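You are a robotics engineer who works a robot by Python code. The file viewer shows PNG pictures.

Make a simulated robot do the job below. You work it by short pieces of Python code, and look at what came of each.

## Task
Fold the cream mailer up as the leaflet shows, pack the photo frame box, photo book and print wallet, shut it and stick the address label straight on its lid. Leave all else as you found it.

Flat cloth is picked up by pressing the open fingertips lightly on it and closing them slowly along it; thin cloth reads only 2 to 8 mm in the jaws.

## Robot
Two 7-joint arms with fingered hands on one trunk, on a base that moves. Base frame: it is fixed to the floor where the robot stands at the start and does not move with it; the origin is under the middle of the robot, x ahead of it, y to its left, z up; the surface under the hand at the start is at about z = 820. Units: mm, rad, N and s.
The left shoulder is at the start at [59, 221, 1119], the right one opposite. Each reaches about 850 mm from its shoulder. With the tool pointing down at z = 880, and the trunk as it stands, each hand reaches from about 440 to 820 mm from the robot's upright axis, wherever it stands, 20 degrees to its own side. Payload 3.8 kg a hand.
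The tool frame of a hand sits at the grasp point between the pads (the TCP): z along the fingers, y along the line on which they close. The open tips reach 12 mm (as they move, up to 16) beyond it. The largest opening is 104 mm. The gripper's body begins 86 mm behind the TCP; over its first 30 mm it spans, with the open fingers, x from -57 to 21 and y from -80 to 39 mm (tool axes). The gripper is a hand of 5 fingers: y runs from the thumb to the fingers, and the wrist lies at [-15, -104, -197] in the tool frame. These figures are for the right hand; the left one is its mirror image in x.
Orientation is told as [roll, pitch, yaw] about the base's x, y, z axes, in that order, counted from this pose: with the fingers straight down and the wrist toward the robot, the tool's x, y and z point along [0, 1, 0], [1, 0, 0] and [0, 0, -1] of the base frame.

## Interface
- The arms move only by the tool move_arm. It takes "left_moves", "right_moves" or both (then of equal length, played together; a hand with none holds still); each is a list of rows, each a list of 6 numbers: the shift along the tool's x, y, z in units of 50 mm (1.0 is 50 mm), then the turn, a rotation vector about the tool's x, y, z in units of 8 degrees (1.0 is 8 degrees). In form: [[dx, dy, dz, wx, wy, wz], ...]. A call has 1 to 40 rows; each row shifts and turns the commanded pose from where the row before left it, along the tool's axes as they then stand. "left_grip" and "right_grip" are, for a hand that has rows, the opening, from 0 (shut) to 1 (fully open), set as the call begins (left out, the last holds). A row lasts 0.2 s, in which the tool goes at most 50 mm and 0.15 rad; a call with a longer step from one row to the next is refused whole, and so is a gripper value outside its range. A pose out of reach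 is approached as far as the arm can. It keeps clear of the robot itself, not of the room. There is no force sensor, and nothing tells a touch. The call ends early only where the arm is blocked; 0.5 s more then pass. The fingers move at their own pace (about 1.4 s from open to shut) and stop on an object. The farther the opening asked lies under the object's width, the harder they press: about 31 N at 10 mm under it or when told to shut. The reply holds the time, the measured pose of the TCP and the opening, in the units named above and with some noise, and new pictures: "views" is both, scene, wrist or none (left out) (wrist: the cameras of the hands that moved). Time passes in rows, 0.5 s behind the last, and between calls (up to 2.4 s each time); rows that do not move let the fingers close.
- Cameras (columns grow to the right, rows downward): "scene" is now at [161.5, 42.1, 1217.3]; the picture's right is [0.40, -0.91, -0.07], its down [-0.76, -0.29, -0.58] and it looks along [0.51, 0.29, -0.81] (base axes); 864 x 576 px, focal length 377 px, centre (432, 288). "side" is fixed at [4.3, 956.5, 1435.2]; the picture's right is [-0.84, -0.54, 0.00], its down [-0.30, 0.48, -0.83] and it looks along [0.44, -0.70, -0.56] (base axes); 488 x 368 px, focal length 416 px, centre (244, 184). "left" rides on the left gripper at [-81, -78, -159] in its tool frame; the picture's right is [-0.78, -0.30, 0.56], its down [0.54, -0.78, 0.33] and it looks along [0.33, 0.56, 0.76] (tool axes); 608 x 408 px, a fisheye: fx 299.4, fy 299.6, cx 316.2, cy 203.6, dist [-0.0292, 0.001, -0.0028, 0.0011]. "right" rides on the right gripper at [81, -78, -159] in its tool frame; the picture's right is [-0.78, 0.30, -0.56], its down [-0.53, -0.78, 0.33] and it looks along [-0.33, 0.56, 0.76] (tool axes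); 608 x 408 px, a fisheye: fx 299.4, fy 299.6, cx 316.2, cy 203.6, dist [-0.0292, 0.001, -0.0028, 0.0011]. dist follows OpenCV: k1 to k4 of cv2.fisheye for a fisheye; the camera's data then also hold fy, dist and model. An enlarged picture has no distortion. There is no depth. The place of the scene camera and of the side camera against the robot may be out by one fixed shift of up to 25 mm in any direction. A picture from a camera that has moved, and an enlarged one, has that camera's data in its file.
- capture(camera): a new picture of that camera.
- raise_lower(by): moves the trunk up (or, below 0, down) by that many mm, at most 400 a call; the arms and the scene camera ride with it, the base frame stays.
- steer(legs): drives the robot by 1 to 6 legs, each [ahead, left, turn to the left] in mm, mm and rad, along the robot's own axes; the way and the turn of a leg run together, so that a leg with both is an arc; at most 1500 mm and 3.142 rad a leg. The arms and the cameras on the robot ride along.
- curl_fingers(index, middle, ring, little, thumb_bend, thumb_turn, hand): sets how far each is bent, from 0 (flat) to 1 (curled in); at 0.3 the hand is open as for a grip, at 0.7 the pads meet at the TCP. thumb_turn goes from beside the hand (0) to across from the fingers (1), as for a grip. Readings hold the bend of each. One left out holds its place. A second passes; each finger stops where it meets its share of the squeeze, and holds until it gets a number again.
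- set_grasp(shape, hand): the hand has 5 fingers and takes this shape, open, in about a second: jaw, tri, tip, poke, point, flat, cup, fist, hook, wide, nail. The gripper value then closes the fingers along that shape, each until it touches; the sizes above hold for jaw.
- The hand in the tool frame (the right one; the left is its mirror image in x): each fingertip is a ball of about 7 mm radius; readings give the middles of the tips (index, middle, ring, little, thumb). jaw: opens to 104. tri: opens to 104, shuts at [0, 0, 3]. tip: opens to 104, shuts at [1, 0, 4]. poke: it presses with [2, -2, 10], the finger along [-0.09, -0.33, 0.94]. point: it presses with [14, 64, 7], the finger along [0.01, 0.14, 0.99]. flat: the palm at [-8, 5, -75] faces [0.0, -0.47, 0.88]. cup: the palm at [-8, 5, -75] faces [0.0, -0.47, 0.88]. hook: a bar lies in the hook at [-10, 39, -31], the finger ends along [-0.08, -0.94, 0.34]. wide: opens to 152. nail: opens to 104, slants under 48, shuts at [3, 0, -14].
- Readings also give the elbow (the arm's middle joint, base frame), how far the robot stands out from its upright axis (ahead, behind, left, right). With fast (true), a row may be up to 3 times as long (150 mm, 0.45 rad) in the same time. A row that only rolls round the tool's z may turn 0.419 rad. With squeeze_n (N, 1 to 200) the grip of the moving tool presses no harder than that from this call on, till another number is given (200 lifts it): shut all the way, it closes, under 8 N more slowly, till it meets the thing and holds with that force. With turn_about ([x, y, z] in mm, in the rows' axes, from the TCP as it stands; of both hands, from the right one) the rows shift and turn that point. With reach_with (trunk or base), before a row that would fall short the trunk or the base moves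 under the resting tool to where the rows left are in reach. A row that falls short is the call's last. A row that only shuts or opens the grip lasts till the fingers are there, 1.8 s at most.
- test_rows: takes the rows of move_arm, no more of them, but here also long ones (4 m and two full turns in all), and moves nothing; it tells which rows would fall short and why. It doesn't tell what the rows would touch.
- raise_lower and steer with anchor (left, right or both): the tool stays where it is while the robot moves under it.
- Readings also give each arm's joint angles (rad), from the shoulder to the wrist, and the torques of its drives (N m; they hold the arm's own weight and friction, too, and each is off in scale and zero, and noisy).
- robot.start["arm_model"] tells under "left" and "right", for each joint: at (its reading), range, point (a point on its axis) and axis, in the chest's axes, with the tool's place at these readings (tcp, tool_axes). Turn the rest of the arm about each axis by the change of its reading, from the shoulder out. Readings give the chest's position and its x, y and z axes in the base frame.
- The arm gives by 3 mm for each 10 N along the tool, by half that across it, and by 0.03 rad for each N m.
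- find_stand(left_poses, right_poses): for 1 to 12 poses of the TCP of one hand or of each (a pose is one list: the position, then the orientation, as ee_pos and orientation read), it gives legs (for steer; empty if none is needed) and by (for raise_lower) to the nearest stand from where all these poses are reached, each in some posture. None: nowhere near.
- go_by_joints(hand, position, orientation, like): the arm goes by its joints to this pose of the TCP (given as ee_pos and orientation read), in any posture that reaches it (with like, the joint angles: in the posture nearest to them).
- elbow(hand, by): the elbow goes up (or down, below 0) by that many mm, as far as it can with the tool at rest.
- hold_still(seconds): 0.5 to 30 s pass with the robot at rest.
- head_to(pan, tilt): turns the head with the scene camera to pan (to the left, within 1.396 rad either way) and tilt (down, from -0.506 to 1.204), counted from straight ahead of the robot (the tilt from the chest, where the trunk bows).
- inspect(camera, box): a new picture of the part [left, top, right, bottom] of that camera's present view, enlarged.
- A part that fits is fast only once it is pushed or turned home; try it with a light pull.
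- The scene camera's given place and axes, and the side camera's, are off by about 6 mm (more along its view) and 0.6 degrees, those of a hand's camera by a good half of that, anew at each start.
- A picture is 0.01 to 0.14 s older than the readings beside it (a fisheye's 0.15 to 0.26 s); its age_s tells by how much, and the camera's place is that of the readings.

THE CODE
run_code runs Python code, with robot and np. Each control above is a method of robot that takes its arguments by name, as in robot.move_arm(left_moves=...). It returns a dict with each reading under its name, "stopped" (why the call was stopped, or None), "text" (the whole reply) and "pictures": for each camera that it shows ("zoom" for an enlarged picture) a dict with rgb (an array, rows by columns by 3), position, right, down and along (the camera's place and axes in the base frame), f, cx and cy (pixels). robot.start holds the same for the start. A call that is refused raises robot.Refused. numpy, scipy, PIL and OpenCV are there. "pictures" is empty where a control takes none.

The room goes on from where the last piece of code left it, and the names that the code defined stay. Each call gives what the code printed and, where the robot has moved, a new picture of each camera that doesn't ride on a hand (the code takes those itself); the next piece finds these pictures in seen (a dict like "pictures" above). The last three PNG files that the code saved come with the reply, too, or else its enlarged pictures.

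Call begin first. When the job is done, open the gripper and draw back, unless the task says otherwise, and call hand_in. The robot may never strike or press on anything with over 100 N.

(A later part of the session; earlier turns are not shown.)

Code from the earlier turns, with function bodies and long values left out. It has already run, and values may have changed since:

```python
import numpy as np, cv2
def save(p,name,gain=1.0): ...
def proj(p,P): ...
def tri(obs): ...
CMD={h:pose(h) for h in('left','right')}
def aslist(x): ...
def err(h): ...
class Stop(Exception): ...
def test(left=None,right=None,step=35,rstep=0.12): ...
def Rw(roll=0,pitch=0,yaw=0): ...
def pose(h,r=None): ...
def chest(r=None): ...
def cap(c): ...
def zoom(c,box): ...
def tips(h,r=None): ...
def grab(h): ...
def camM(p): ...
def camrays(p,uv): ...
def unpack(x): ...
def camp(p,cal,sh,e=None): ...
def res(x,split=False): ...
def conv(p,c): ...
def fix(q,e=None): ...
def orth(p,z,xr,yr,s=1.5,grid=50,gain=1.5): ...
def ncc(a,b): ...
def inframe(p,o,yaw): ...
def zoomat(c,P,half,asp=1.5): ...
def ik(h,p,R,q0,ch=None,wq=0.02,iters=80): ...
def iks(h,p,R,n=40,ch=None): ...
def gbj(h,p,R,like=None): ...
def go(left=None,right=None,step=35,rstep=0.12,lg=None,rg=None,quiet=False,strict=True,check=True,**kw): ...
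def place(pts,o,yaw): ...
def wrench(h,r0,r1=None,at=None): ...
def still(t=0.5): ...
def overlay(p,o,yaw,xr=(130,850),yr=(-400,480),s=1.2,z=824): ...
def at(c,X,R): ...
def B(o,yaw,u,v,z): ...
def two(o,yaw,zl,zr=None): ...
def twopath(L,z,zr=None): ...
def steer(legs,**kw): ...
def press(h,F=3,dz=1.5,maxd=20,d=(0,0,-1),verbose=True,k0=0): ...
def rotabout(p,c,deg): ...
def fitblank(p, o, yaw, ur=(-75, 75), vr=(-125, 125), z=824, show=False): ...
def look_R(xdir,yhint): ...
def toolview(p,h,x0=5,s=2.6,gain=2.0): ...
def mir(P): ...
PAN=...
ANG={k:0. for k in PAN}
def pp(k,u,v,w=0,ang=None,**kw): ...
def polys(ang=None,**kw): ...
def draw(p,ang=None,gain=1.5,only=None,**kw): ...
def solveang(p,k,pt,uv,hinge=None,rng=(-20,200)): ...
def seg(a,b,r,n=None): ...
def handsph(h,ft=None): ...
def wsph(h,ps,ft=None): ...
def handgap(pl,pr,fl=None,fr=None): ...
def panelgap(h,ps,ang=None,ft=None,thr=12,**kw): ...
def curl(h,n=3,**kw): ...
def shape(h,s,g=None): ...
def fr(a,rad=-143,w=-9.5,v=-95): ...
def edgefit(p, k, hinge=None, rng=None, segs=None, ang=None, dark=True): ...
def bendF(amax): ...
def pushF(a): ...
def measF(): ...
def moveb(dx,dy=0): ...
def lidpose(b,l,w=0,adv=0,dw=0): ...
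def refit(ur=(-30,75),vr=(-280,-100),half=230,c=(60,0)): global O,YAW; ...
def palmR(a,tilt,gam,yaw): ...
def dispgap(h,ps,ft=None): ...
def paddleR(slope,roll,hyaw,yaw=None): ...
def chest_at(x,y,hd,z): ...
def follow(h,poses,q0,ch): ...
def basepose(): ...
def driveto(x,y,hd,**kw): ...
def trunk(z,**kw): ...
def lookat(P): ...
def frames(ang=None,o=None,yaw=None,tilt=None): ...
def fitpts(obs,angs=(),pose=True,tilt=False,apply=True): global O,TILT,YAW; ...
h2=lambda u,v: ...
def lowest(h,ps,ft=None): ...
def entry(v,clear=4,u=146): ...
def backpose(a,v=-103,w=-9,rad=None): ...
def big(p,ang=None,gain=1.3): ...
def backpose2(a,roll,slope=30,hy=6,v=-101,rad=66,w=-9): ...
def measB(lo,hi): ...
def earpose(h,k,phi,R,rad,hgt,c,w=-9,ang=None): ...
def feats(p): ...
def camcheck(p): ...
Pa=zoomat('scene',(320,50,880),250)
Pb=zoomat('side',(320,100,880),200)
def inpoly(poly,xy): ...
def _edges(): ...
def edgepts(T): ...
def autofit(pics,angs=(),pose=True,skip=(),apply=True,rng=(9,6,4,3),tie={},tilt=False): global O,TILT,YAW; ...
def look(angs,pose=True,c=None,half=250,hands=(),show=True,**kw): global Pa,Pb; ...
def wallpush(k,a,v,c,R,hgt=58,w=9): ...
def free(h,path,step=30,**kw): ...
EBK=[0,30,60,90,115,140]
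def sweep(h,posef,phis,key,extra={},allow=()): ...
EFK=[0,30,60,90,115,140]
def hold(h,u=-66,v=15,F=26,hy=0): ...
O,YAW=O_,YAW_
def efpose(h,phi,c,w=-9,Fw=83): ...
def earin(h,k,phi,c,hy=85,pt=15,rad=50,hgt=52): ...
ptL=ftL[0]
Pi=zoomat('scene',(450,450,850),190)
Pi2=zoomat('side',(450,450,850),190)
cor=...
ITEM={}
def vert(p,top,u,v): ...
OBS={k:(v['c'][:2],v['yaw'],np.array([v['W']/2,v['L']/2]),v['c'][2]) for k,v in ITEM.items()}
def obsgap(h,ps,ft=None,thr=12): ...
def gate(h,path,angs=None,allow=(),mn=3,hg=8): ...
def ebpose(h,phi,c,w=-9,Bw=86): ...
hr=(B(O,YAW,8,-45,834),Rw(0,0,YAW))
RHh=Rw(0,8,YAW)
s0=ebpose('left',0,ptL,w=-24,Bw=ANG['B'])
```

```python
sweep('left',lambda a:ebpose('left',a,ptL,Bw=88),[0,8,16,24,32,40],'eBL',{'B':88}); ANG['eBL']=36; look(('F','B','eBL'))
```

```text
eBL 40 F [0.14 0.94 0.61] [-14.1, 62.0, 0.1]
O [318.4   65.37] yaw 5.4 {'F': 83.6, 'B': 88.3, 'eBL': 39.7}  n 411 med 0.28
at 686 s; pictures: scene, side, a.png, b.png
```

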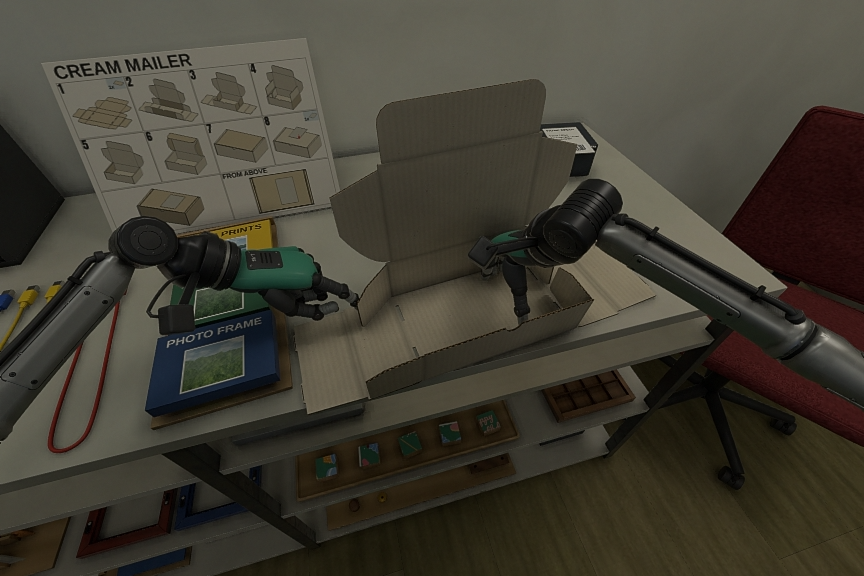

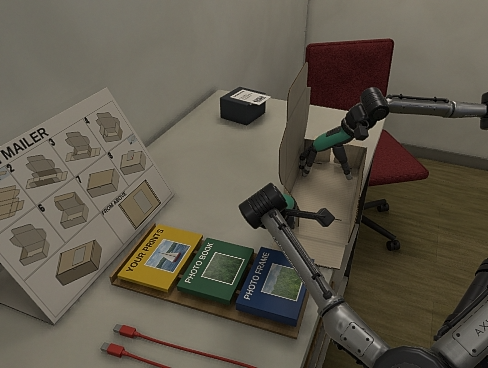

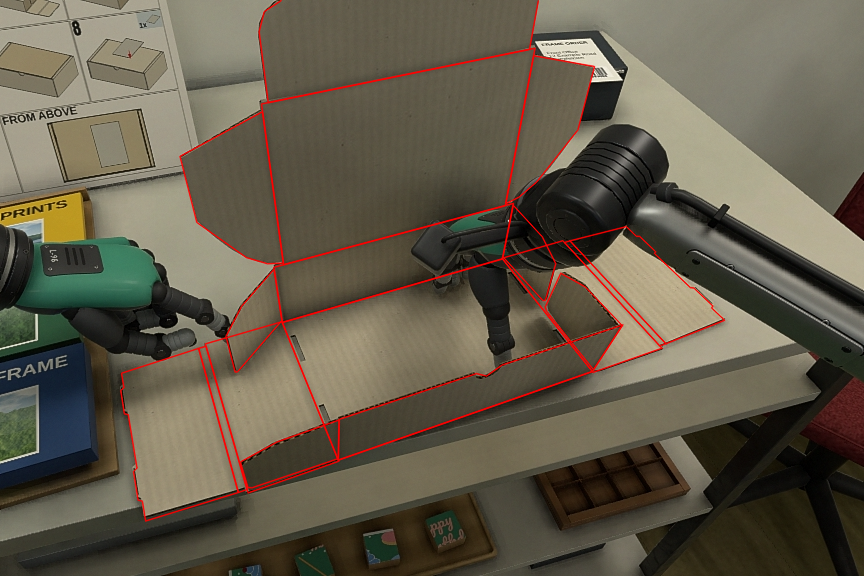

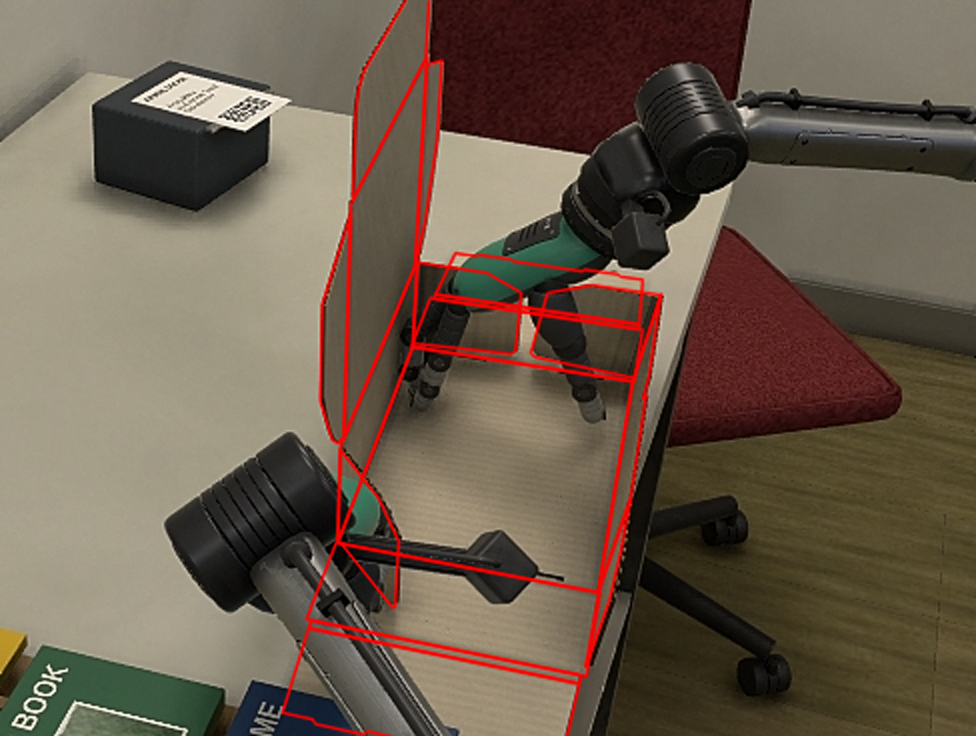

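```python
def lookscan(key,vals,others=('F','B'),**kw):
    # try several starts for one angle and keep the best supported
    global Pa,Pb
    c=B(O,YAW,10,0,890); Pa=zoomat('scene',c,250); Pb=zoomat('side',c,212); best=None
    import io,contextlib
    for v in vals:
        ANG[key]=v; f=io.StringIO()
        with contextlib.redirect_stdout(f): an=autofit([Pa,Pb],(key,),pose=False,apply=False,rng=(5,3),skip=[k for k in PAN if k!=key])
        t=f.getvalue().split(); sc=int(t[t.index('n')+1])/(0.4+float(t[-1]))
        if best is None or sc>best[0]: best=(sc,an[key])
    ANG[key]=best[1]; autofit([Pa,Pb],(key,)+tuple(others),rng=(5,3,3),**kw); save(draw(Pa),'a.png'); save(big(Pb),'b.png')
sweep('left',lambda a:ebpose('left',a,ptL,Bw=88),[50,60,70,80,90,100,110,118,126,133],'eBL',{'B':88}); ANG['eBL']=130; look(('F','B','eBL'),show=False); save(draw(Pa),'c.png')
go(left=[ebpose('left',a,ptL,Bw=88) for a in(120,105,90,75,62)],step=10,quiet=True); lookscan('eBL',[80,86,92,98,104])
```

```text
eBL 133 F [-2.13  4.61  0.99] [-13.3, 62.1, 0.3]
O [318.5   65.31] yaw 5.4 {'F': 83.6, 'B': 83.8, 'eBL': 125.9}  n 380 med 0.27
O [318.35  65.12] yaw 5.4 {'eBL': 82.9, 'F': 83.7, 'B': 83.5}  n 394 med 0.35
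at 693 s; pictures: scene, side, c.png, a.png, b.png
```

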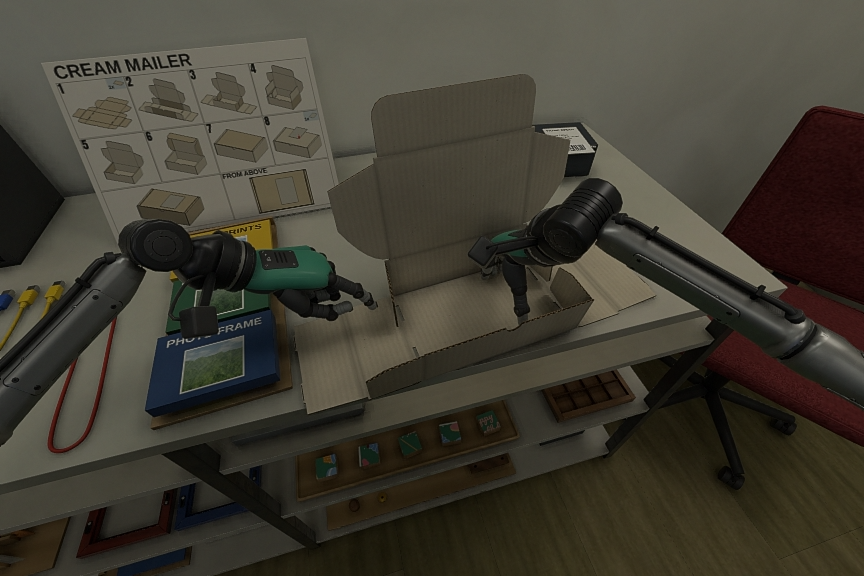

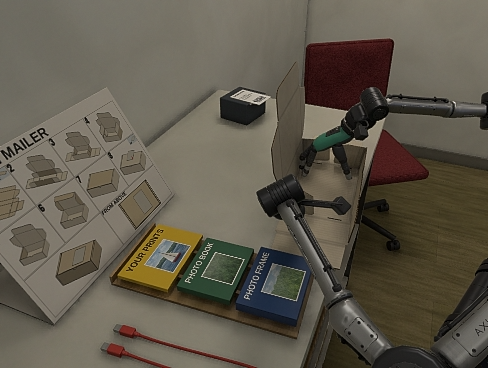

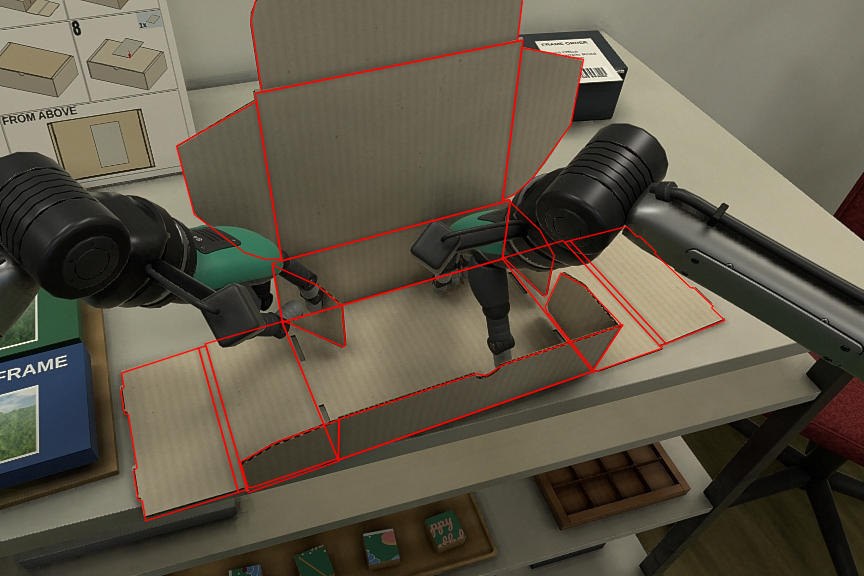

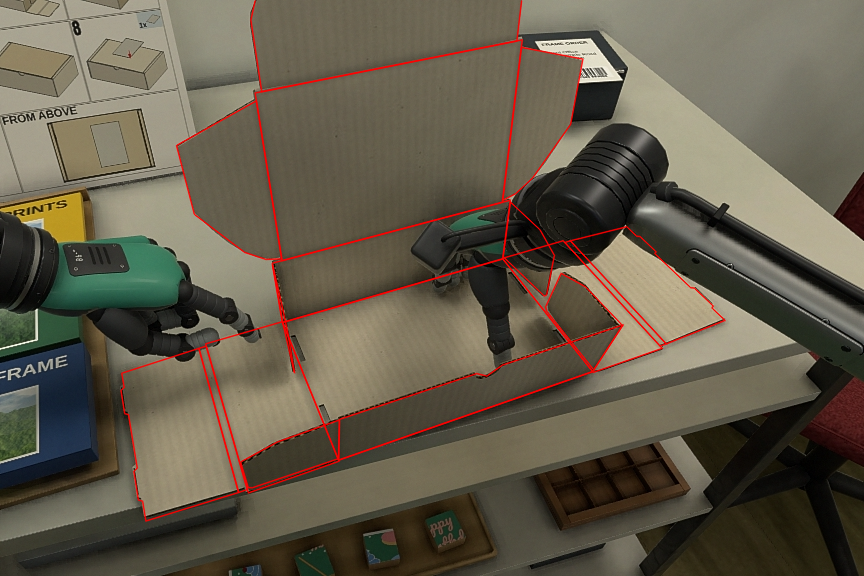

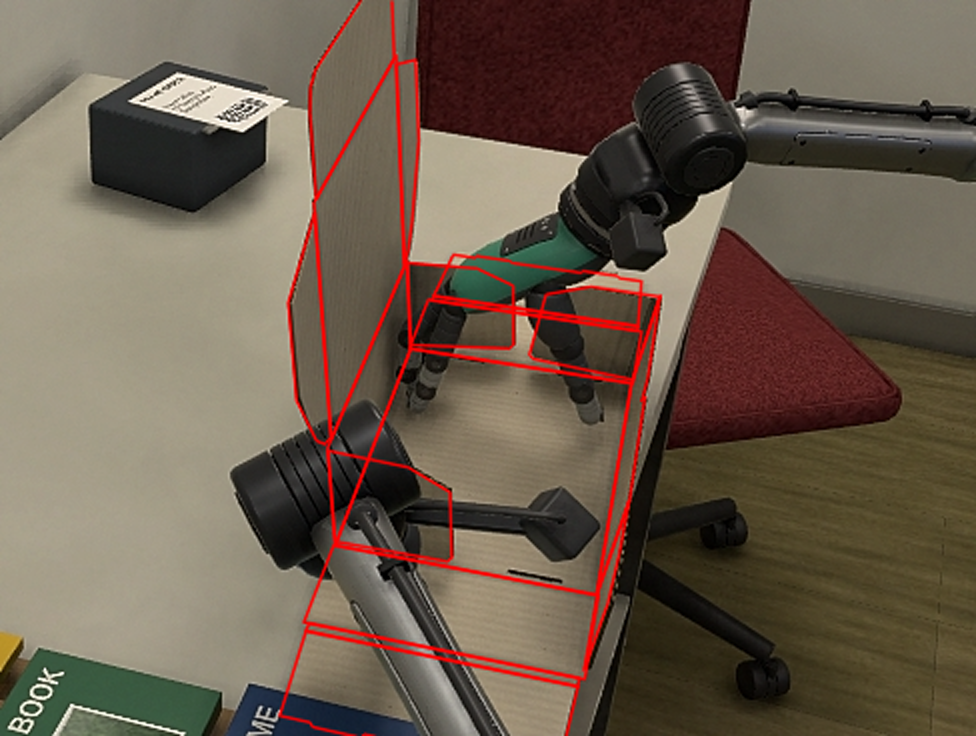

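```python
sweep('left',lambda a:ebpose('left',a,ptL,Bw=84),[75,90,105,118,128,134,138],'eBL',{'B':84}); ANG['eBL']=134; look(('F','B','eBL'),show=False)
go(left=[ebpose('left',a,ptL,Bw=84) for a in(120,105,90,75,62)],step=10,quiet=True); lookscan('eBL',[84,90,96,102])
```

```text
eBL 138 F [-1.8   4.26  1.21] [-13.3, 62.0, -0.2]
O [318.45  65.37] yaw 5.4 {'F': 83.5, 'B': 82.1, 'eBL': 133.3}  n 362 med 0.27
O [318.4   65.11] yaw 5.4 {'eBL': 90.2, 'F': 83.6, 'B': 82.4}  n 396 med 0.35
at 700 s; pictures: scene, side, a.png, b.png
```

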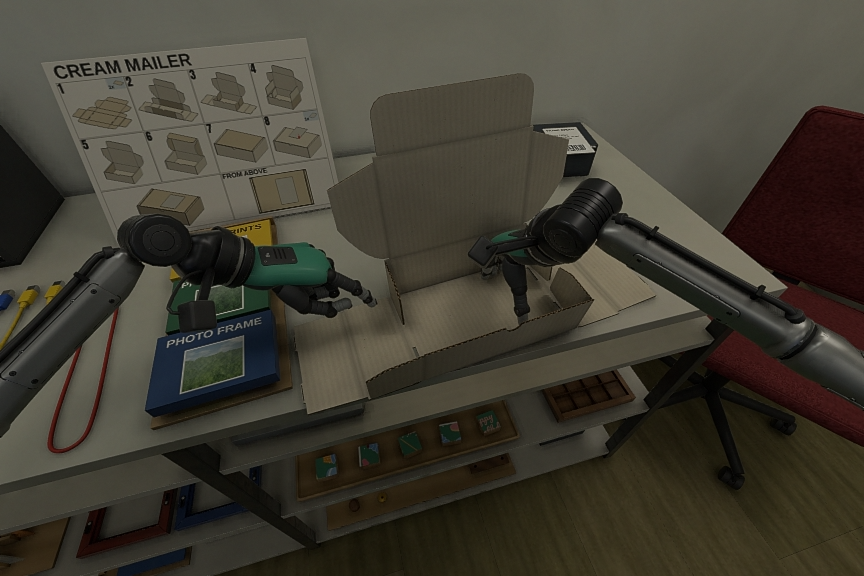

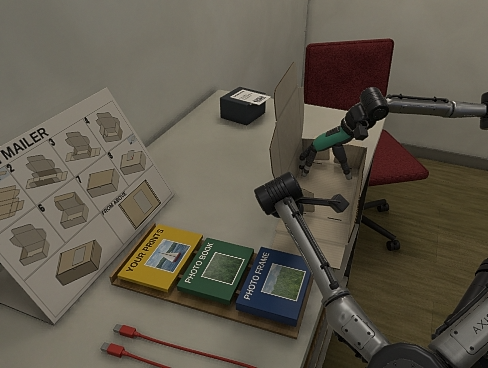

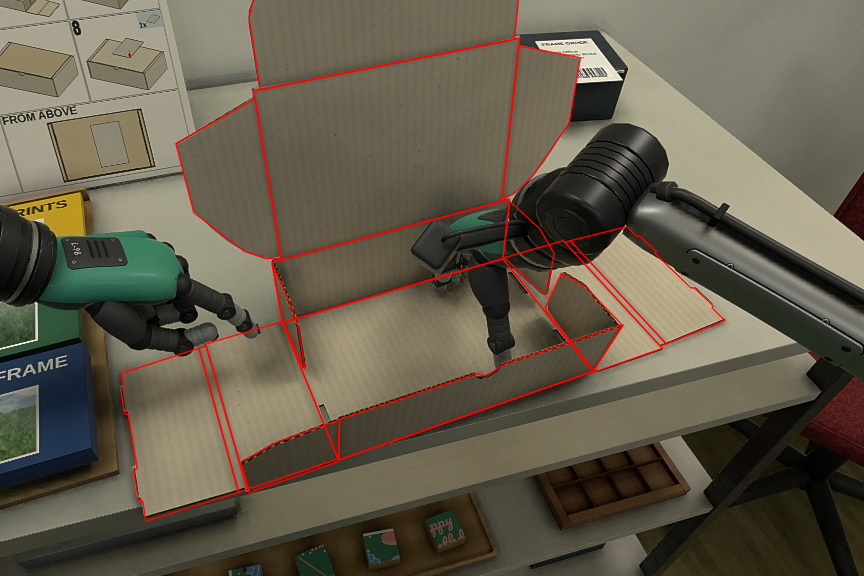

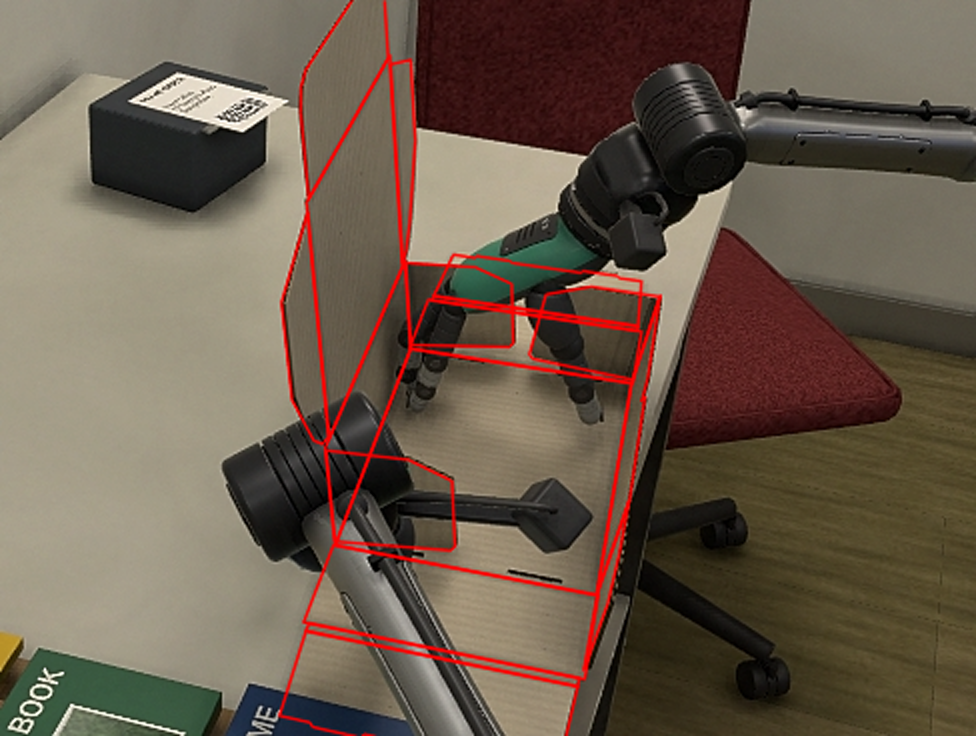

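```python
p=cap('scene'); save(p,'a.png',1.3)
p2=cap('side'); save(p2,'b.png',1.2)
```

```text
at 700 s; pictures: a.png, b.png
```

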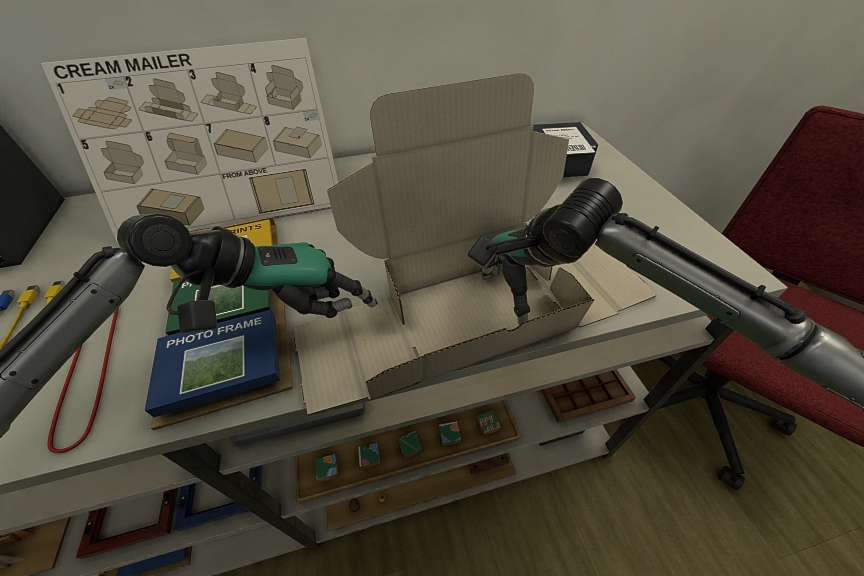

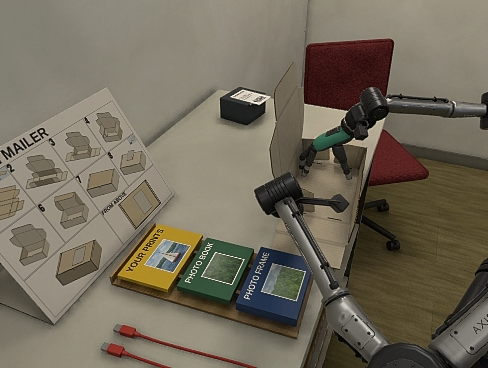

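```python
r=still()
print(basepose(),chest()[0]); 
for h in('left','right'): print(h,pose(h)[0],r[h+'_joint angles'],r[h+'_bend'],r[h+'_width'])
print(EFK,EBK)
phis=[5,20,40,60,80,100,120,133]
L=[efpose('left',a,ptL,Fw=83) for a in phis]
for a,l in zip(phis,L): print(a,l[0].round(),panelgap('left',l,{'eFL':a,'F':83},thr=6),obsgap('left',l,thr=15))
Rr=Rw(0,0,YAW)
Rp=[(B(O,YAW,-85,25,940),Rr),(B(O,YAW,-85,25,839),Rr),(B(O,YAW,-106,25,836),Rr)]
print([round(handgap(l,Rp[2])) for l in L])
for x in(-260,-220):
  for y in(120,170,220,270):
    for hd in(-20,-8):
        ch=chest_at(x,y,hd,1165)
        a=follow('left',L,r['left_joint angles'],ch); b=follow('right',Rp,r['right_joint angles'],ch)
        print(x,y,hd,all(k[0] for k in a),round(min(k[1] for k in a),2),all(k[0] for k in b),round(min(k[1] for k in b),2))
```

```text
(array([-170.41,  265.05]), np.float64(-20.45459328617039)) [-166.63  265.82 1167.7 ]
left [343.78 287.38 860.9 ] [0.354, 0.829, -0.25, 1.92, 1.33, -1.178, -0.611] [0.28, 1.0, 1.0, 1.0, 0.98, 0.87] 0.1
right [326.12  23.77 839.5 ] [1.031, 0.552, -1.066, 1.662, 0.749, -1.225, 0.518] [0.32, 0.3, 0.3, 0.3, 0.3, 0.97] 103.1
[0, 30, 60, 90, 115, 140] [0, 30, 60, 90, 115, 140]
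5 [176. 288. 844.] {'eFL': (-0.8, [-13, 63, -16])} {}
20 [194. 290. 846.] {'eFL': (-0.5, [-13, 63, -16])} {}
40 [220. 287. 851.] {'eFL': (-0.3, [-13, 63, -16])} {}
60 [244. 278. 859.] {'eFL': (-0.3, [-13, 63, -16])} {}
80 [262. 264. 869.] {'eFL': (-0.5, [-13, 63, -16])} {}
100 [274. 247. 877.] {'eFL': (-0.8, [-13, 63, -16])} {}
120 [277. 230. 883.] {'eFL': (-1.0, [-13, 63, -16])} {}
133 [275. 219. 884.] {'eFL': (-0.8, [-13, 63, -16])} {}
[104, 103, 105, 108, 91, 74, 56, 45]
-260 120 -20 True 0.09 True 0.46
-260 120 -8 True 0.2 True 0.38
-260 170 -20 True 0.05 True 0.49
-260 170 -8 True 0.19 True 0.43
-260 220 -20 True 0.05 True 0.53
-260 220 -8 True 0.2 True 0.49
-260 270 -20 True 0.09 True 0.58
-260 270 -8 True 0.24 True 0.47
-220 120 -20 False 0.02 True 0.39
-220 120 -8 True 0.08 True 0.31
-220 170 -20 False 0.02 True 0.43
-220 170 -8 True 0.06 True 0.37
-220 220 -20 False 0.02 True 0.48
-220 220 -8 True 0.07 True 0.33
-220 270 -20 False 0.02 True 0.49
-220 270 -8 True 0.12 True 0.31
at 700 s; pictures: scene, side
```

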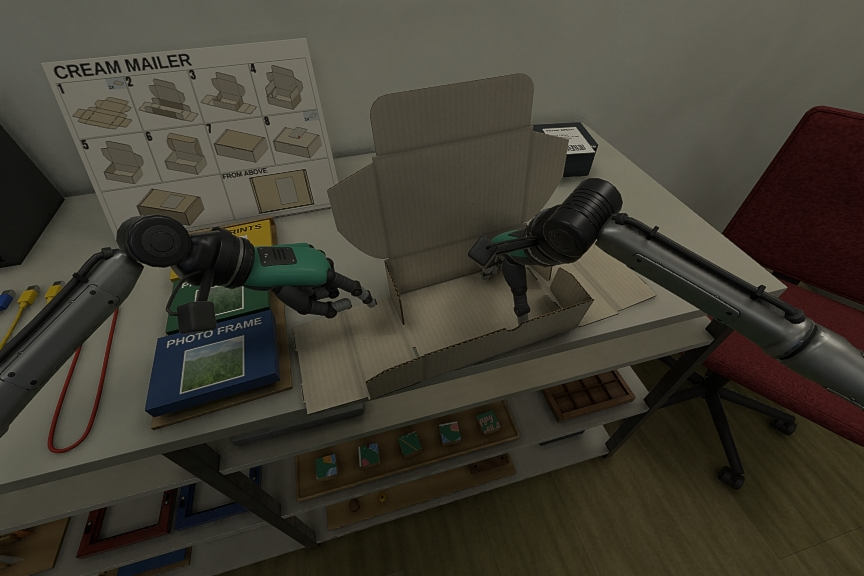

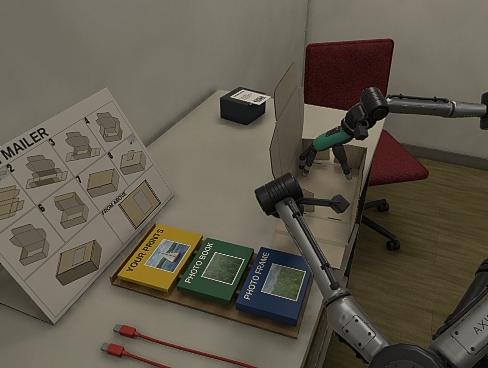

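```python
pL,RL=CMD['left']; pR,RR=CMD['right']
free('left',[(pL+[-25,10,10],RL),(pL+[-45,15,60],RL),(pL+[-60,15,110],RL)])
go(right=(pR+[0,0,14],RR),step=8)
free('right',[(pR+[-15,0,50],RR),(B(O,YAW,-30,-30,945),Rw(0,0,YAW)),(B(O,YAW,-60,0,950),Rw(0,0,YAW))])
driveto(-265,250,-8)
lookat(B(O,YAW,0,50,860))
look(('F','B','lid','eFL','eBL','eFR','eBR'))
print(pose('left'),pose('right'))
```

```text
left [284.11 302.7  971.3 ] err [-0.16  1.03  1.44] [-0.36 -0.19  0.23] w 0.1
right [323.96  22.41 841.9 ] err [0.19 1.05 1.9 ] [-0.31 -1.1   0.08] w 103.1
gate 2 {'F': (2.9, [0, -59, 2])} 124
gate 3 {'F': (0.9, [0, -59, 2])} 128
Traceback (most recent call last):
  File "code96", line 5, in <module>
    free('right',[(pR+[-15,0,50],RR),(B(O,YAW,-30,-30,945),Rw(0,0,YAW)),(B(O,YAW,-60,0,950),Rw(0,0,YAW))])
    ~~~~^^^^^^^^^^^^^^^^^^^^^^^^^^^^^^^^^^^^^^^^^^^^^^^^^^^^^^^^^^^^^^^^^^^^^^^^^^^^^^^^^^^^^^^^^^^^^^^^^^
  File "code74", line 12, in free
    d=dense({h:aslist(path)},15,0.1)[h]; gate(h,d,**kw); return go(**{h:aslist(path)},step=step)
                                         ~~~~^^^^^^^^^^
  File "code87", line 18, in gate
    if bad: raise Stop('clearance')
            ^^^^^^^^^^^^^^^^^^^^^^^
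Stop: clearance
at 703 s; pictures: scene, side
```

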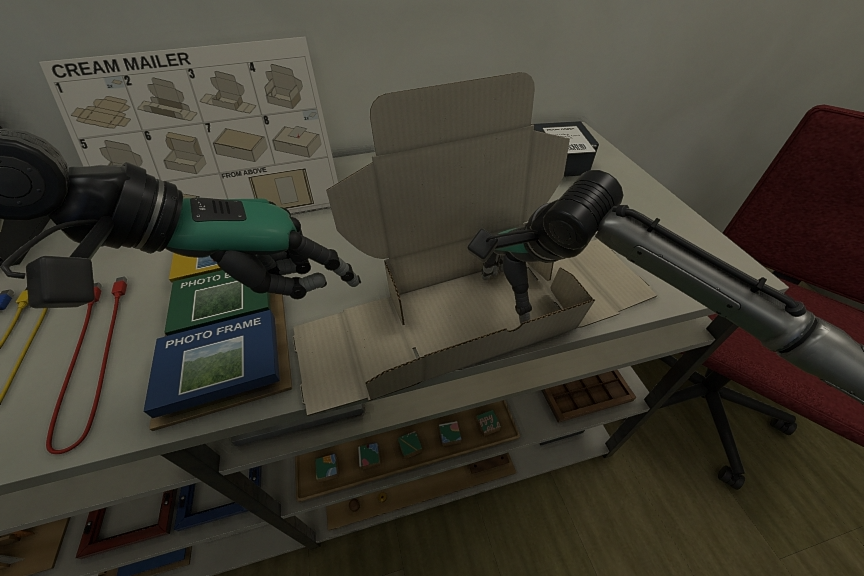

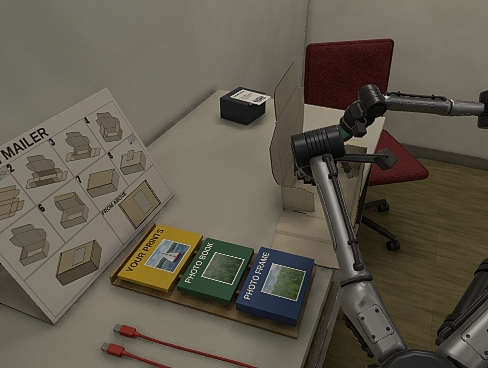

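```python
free('right',[(pR+[0,0,50],RR),(pR+[-5,0,100],RR),(B(O,YAW,-30,-30,945),Rw(0,0,YAW)),(B(O,YAW,-60,0,950),Rw(0,0,YAW))])
driveto(-265,250,-8)
lookat(B(O,YAW,0,50,860))
look(('F','B','lid','eFL','eBL','eFR','eBR'))
print(pose('left'),pose('right'))
```

```text
right [259.16  60.43 949.7 ] err [ 0.49  0.94 -0.3 ] [-0.11 -0.01  0.07] w 103.1
base [-261.23  252.03] -7.39115555718762 None
O [318.14  65.54] yaw 5.4 {'F': 83.5, 'B': 83.4, 'lid': -1.1, 'eFL': -0.9, 'eBL': 93.1, 'eFR': 93.0, 'eBR': 87.0}  n 405 med 0.26
(array([172.52, 383.24, 968.9 ]), array([[ 0.91,  0.4 ,  0.06],
       [ 0.41, -0.9 , -0.13],
       [ 0.  ,  0.14, -0.99]])) (array([199.17, 142.46, 950.2 ]), array([[-0.31,  0.95,  0.  ],
       [ 0.95,  0.31, -0.  ],
       [-0.  ,  0.  , -1.  ]]))
at 708 s; pictures: scene, side, a.png, b.png
```

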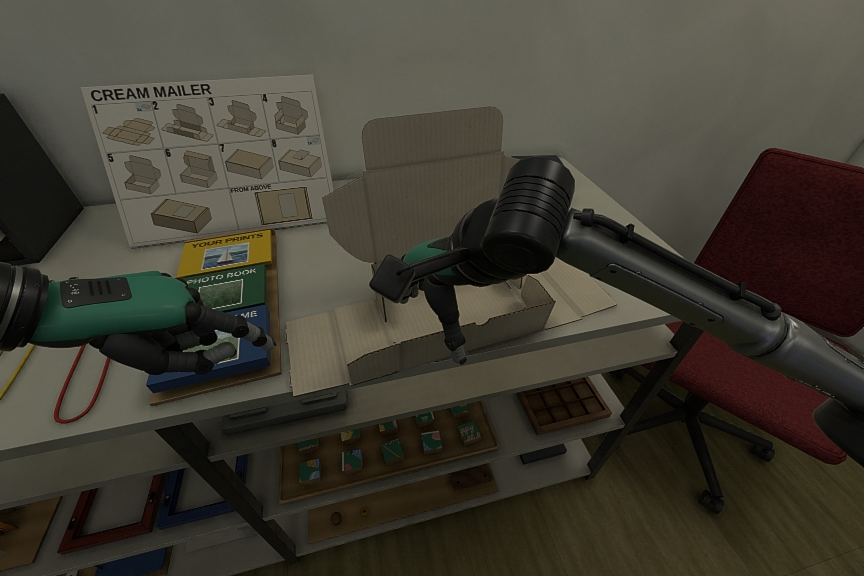

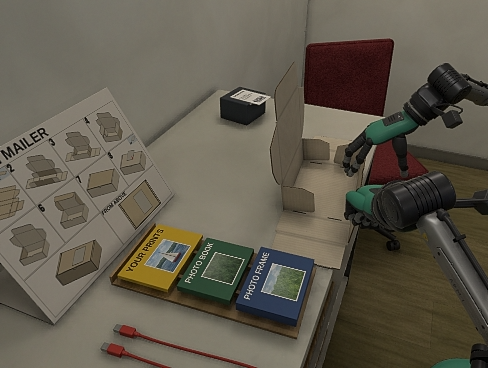

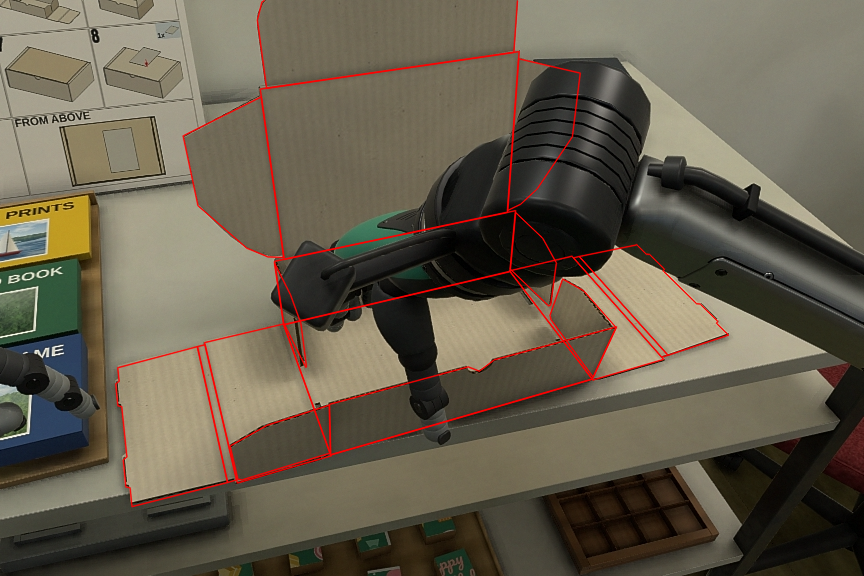

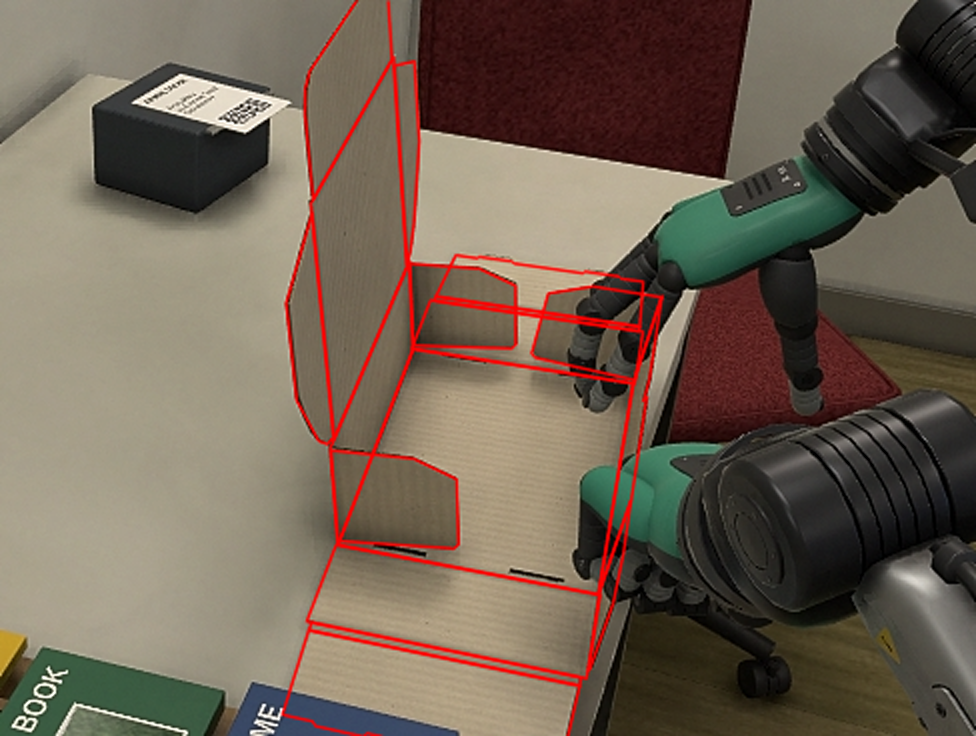

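```python
Rr=Rw(0,0,YAW)
free('right',[(B(O,YAW,-85,25,945),Rr),(B(O,YAW,-85,25,839),Rr)],step=20)
print(panelgap('right',(B(O,YAW,-106,25,839),Rr),thr=15))
r0=still(); go(right=(B(O,YAW,-106,25,839),Rr),step=5); print(wrench('right',r0))
press('right',22,dz=2.5,maxd=20,verbose=False); print(tips('right')[:3])
P0=efpose('left',-12,ptL,Fw=82); print(P0[0])
free('left',[(P0[0]+[-10,10,110],P0[1]),(P0[0]+[-10,0,40],P0[1]),P0])
look(('F','B','eFL'))
```

```text
right [231.52  83.23 838.9 ] err [ 0.34  0.76 -0.1 ] [-0.09 -0.24  0.07] w 103.1
{'base': (3.6, [-10, 60, 4]), 'F': (2.7, [-45, 30, -63]), 'table': 6.9}
right [209.79  81.38 838.3 ] err [-0.48  0.87 -0.7 ] [-0.09 -0.24 -0.04] w 103.1
[-0.93  0.09  1.75]
[[266.36  92.   830.32]
 [269.64  74.72 830.03]
 [272.21  59.02 834.81]]
[157.91 282.66 841.47]
left [156.01 283.49 842.5 ] err [-1.9   0.83  1.03] [ 0.15 -0.   -0.4 ] w 0.1
O [320.   66.6] yaw 5.4 {'F': 80.8, 'B': 83.7, 'eFL': -0.8}  n 408 med 0.29
at 720 s; pictures: scene, side, a.png, b.png
```

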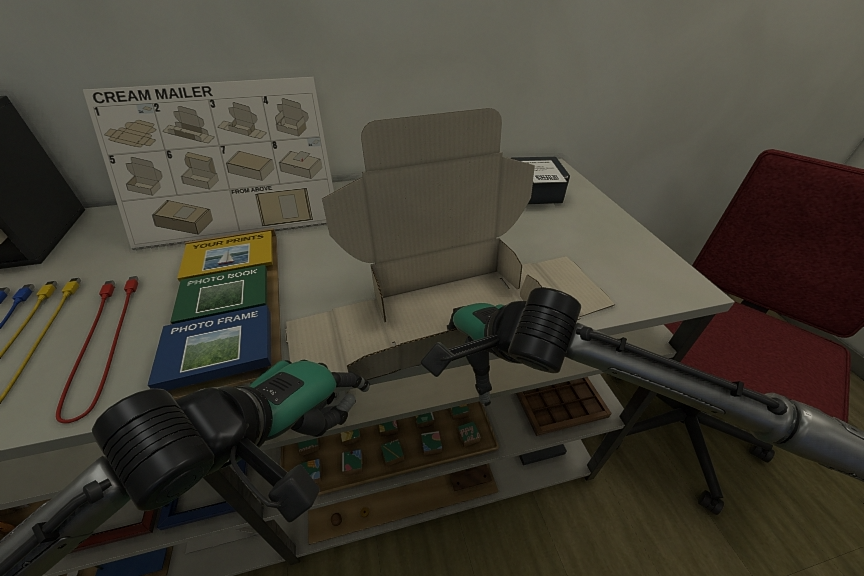

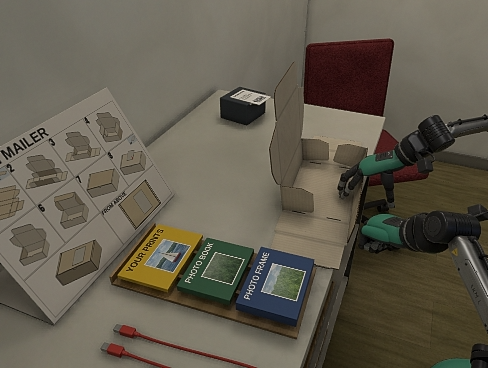

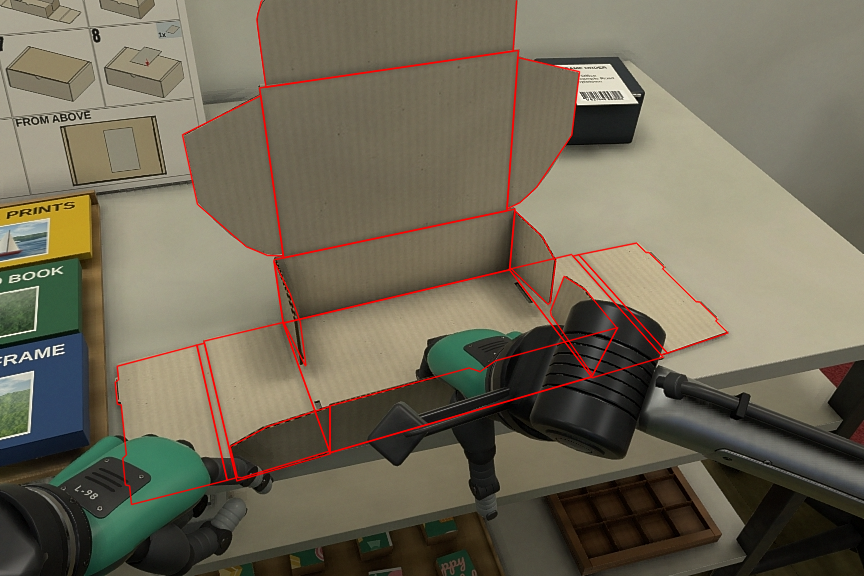

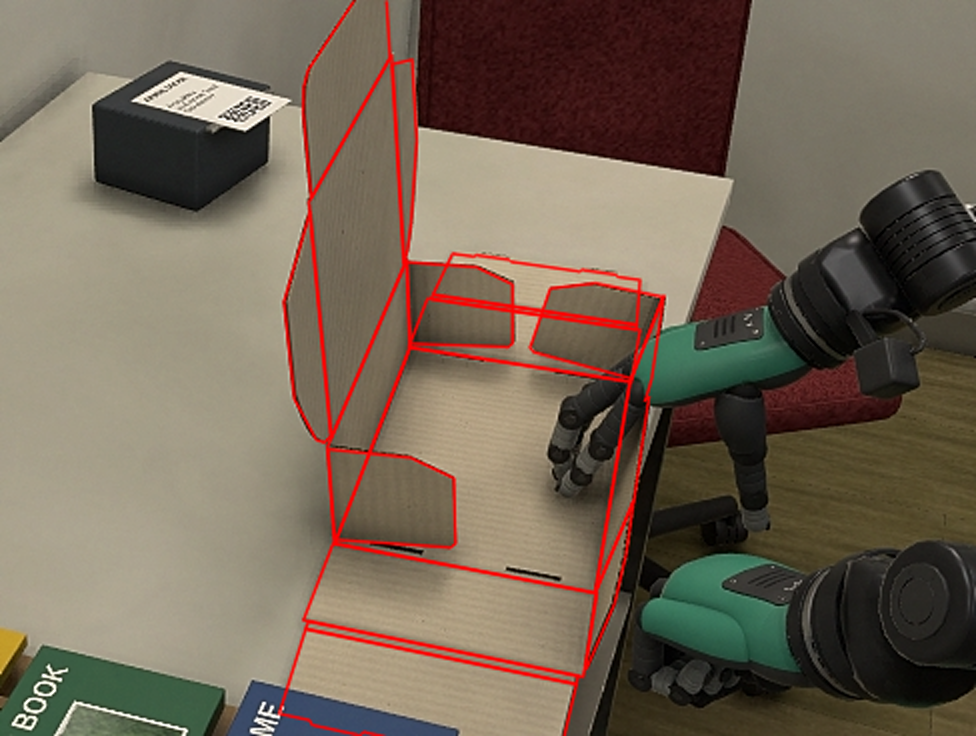

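```python
pf=lambda a:efpose('left',a,ptL,Fw=82)
sweep('left',pf,[-5,0,8,16,24],'eFL',{'F':82})
sweep('left',pf,[32,40,50,60],'eFL',{'F':82})
ANG['eFL']=58
look(('F','eFL'))
```

```text
eFL 24 F [-2.21  0.69  0.8 ] [-13.9, 62.4, -0.3]
eFL 60 F [ 0.19  0.64 -1.94] [-14.2, 62.7, 0.1]
O [319.94  66.7 ] yaw 5.4 {'F': 81.8, 'eFL': 56.9}  n 379 med 0.3
at 726 s; pictures: scene, side, a.png, b.png
```

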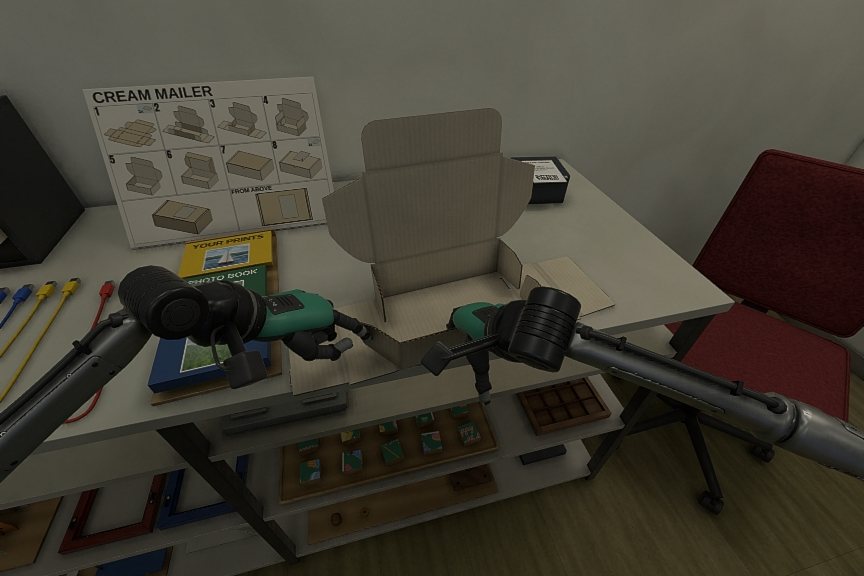

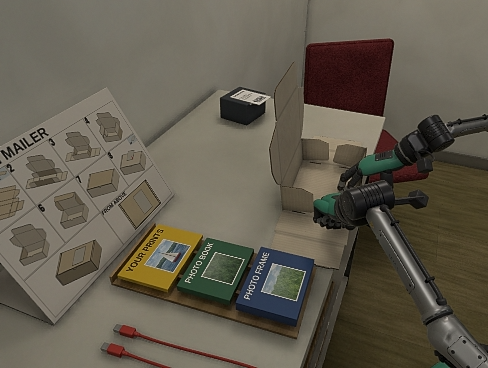

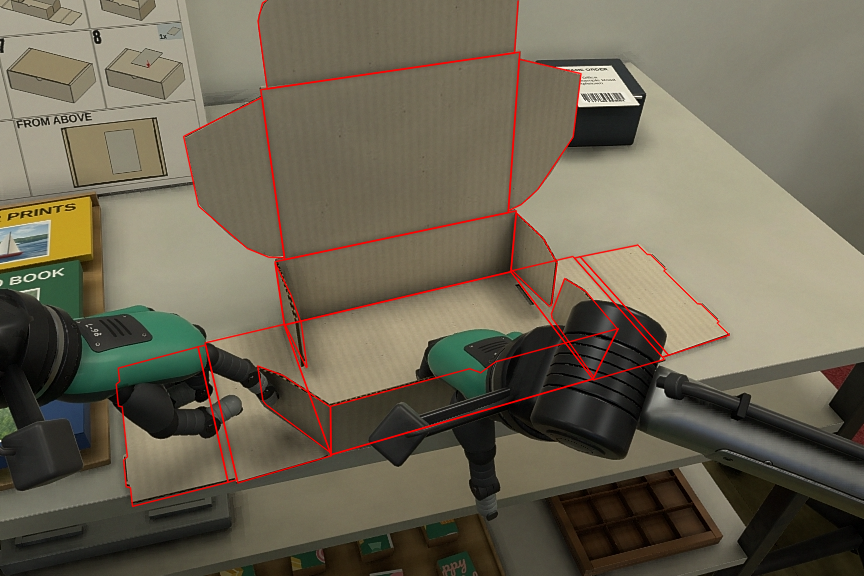

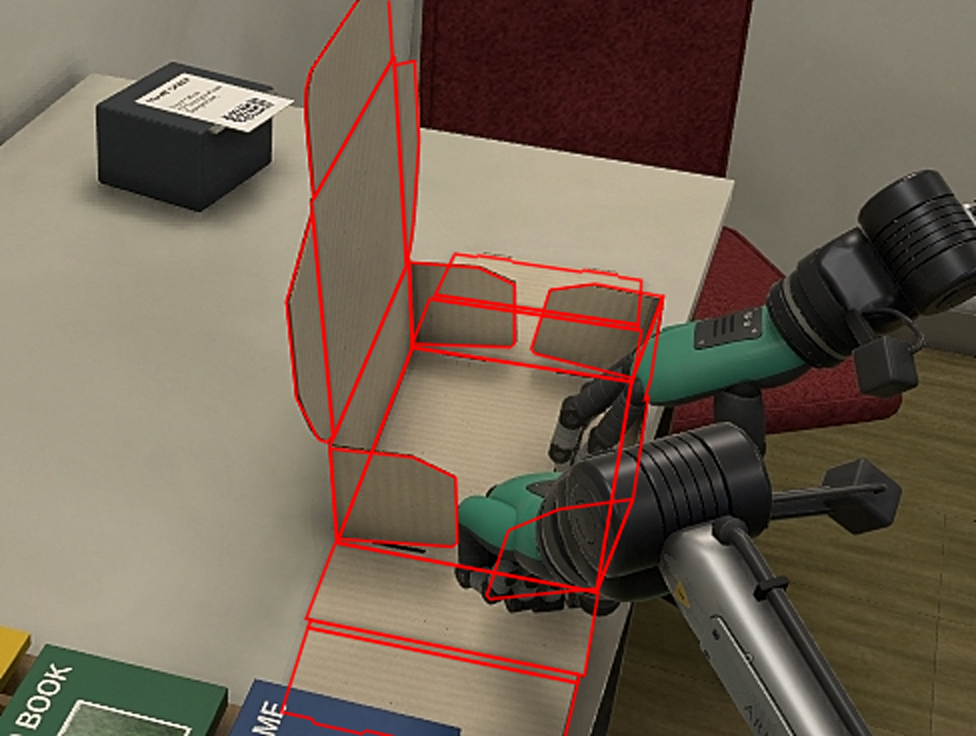

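```python
sweep('left',pf,[70,80,90,100],'eFL',{'F':82})
sweep('left',pf,[108,116,124,132],'eFL',{'F':82})
ANG['eFL']=129; look(('F','eFL'),show=False)
sweep('left',pf,[120,108,96,84,72,62],'eFL',{'F':82})
lookscan('eFL',[80,86,92,98])
```

```text
eFL 100 F [ 1.56  0.65 -2.4 ] [-14.2, 62.7, 0.1]
eFL 132 F [1.27 0.75 0.74] [-14.1, 62.2, -0.2]
O [319.98  66.66] yaw 5.5 {'F': 79.8, 'eFL': 128.5}  n 331 med 0.26
eFL 62 F [-0.93 -1.84  0.92] [-14.1, 62.2, -0.2]
O [320.17  66.53] yaw 5.4 {'eFL': 89.8, 'F': 80.4, 'B': 83.8}  n 395 med 0.27
at 736 s; pictures: scene, side, a.png, b.png
```

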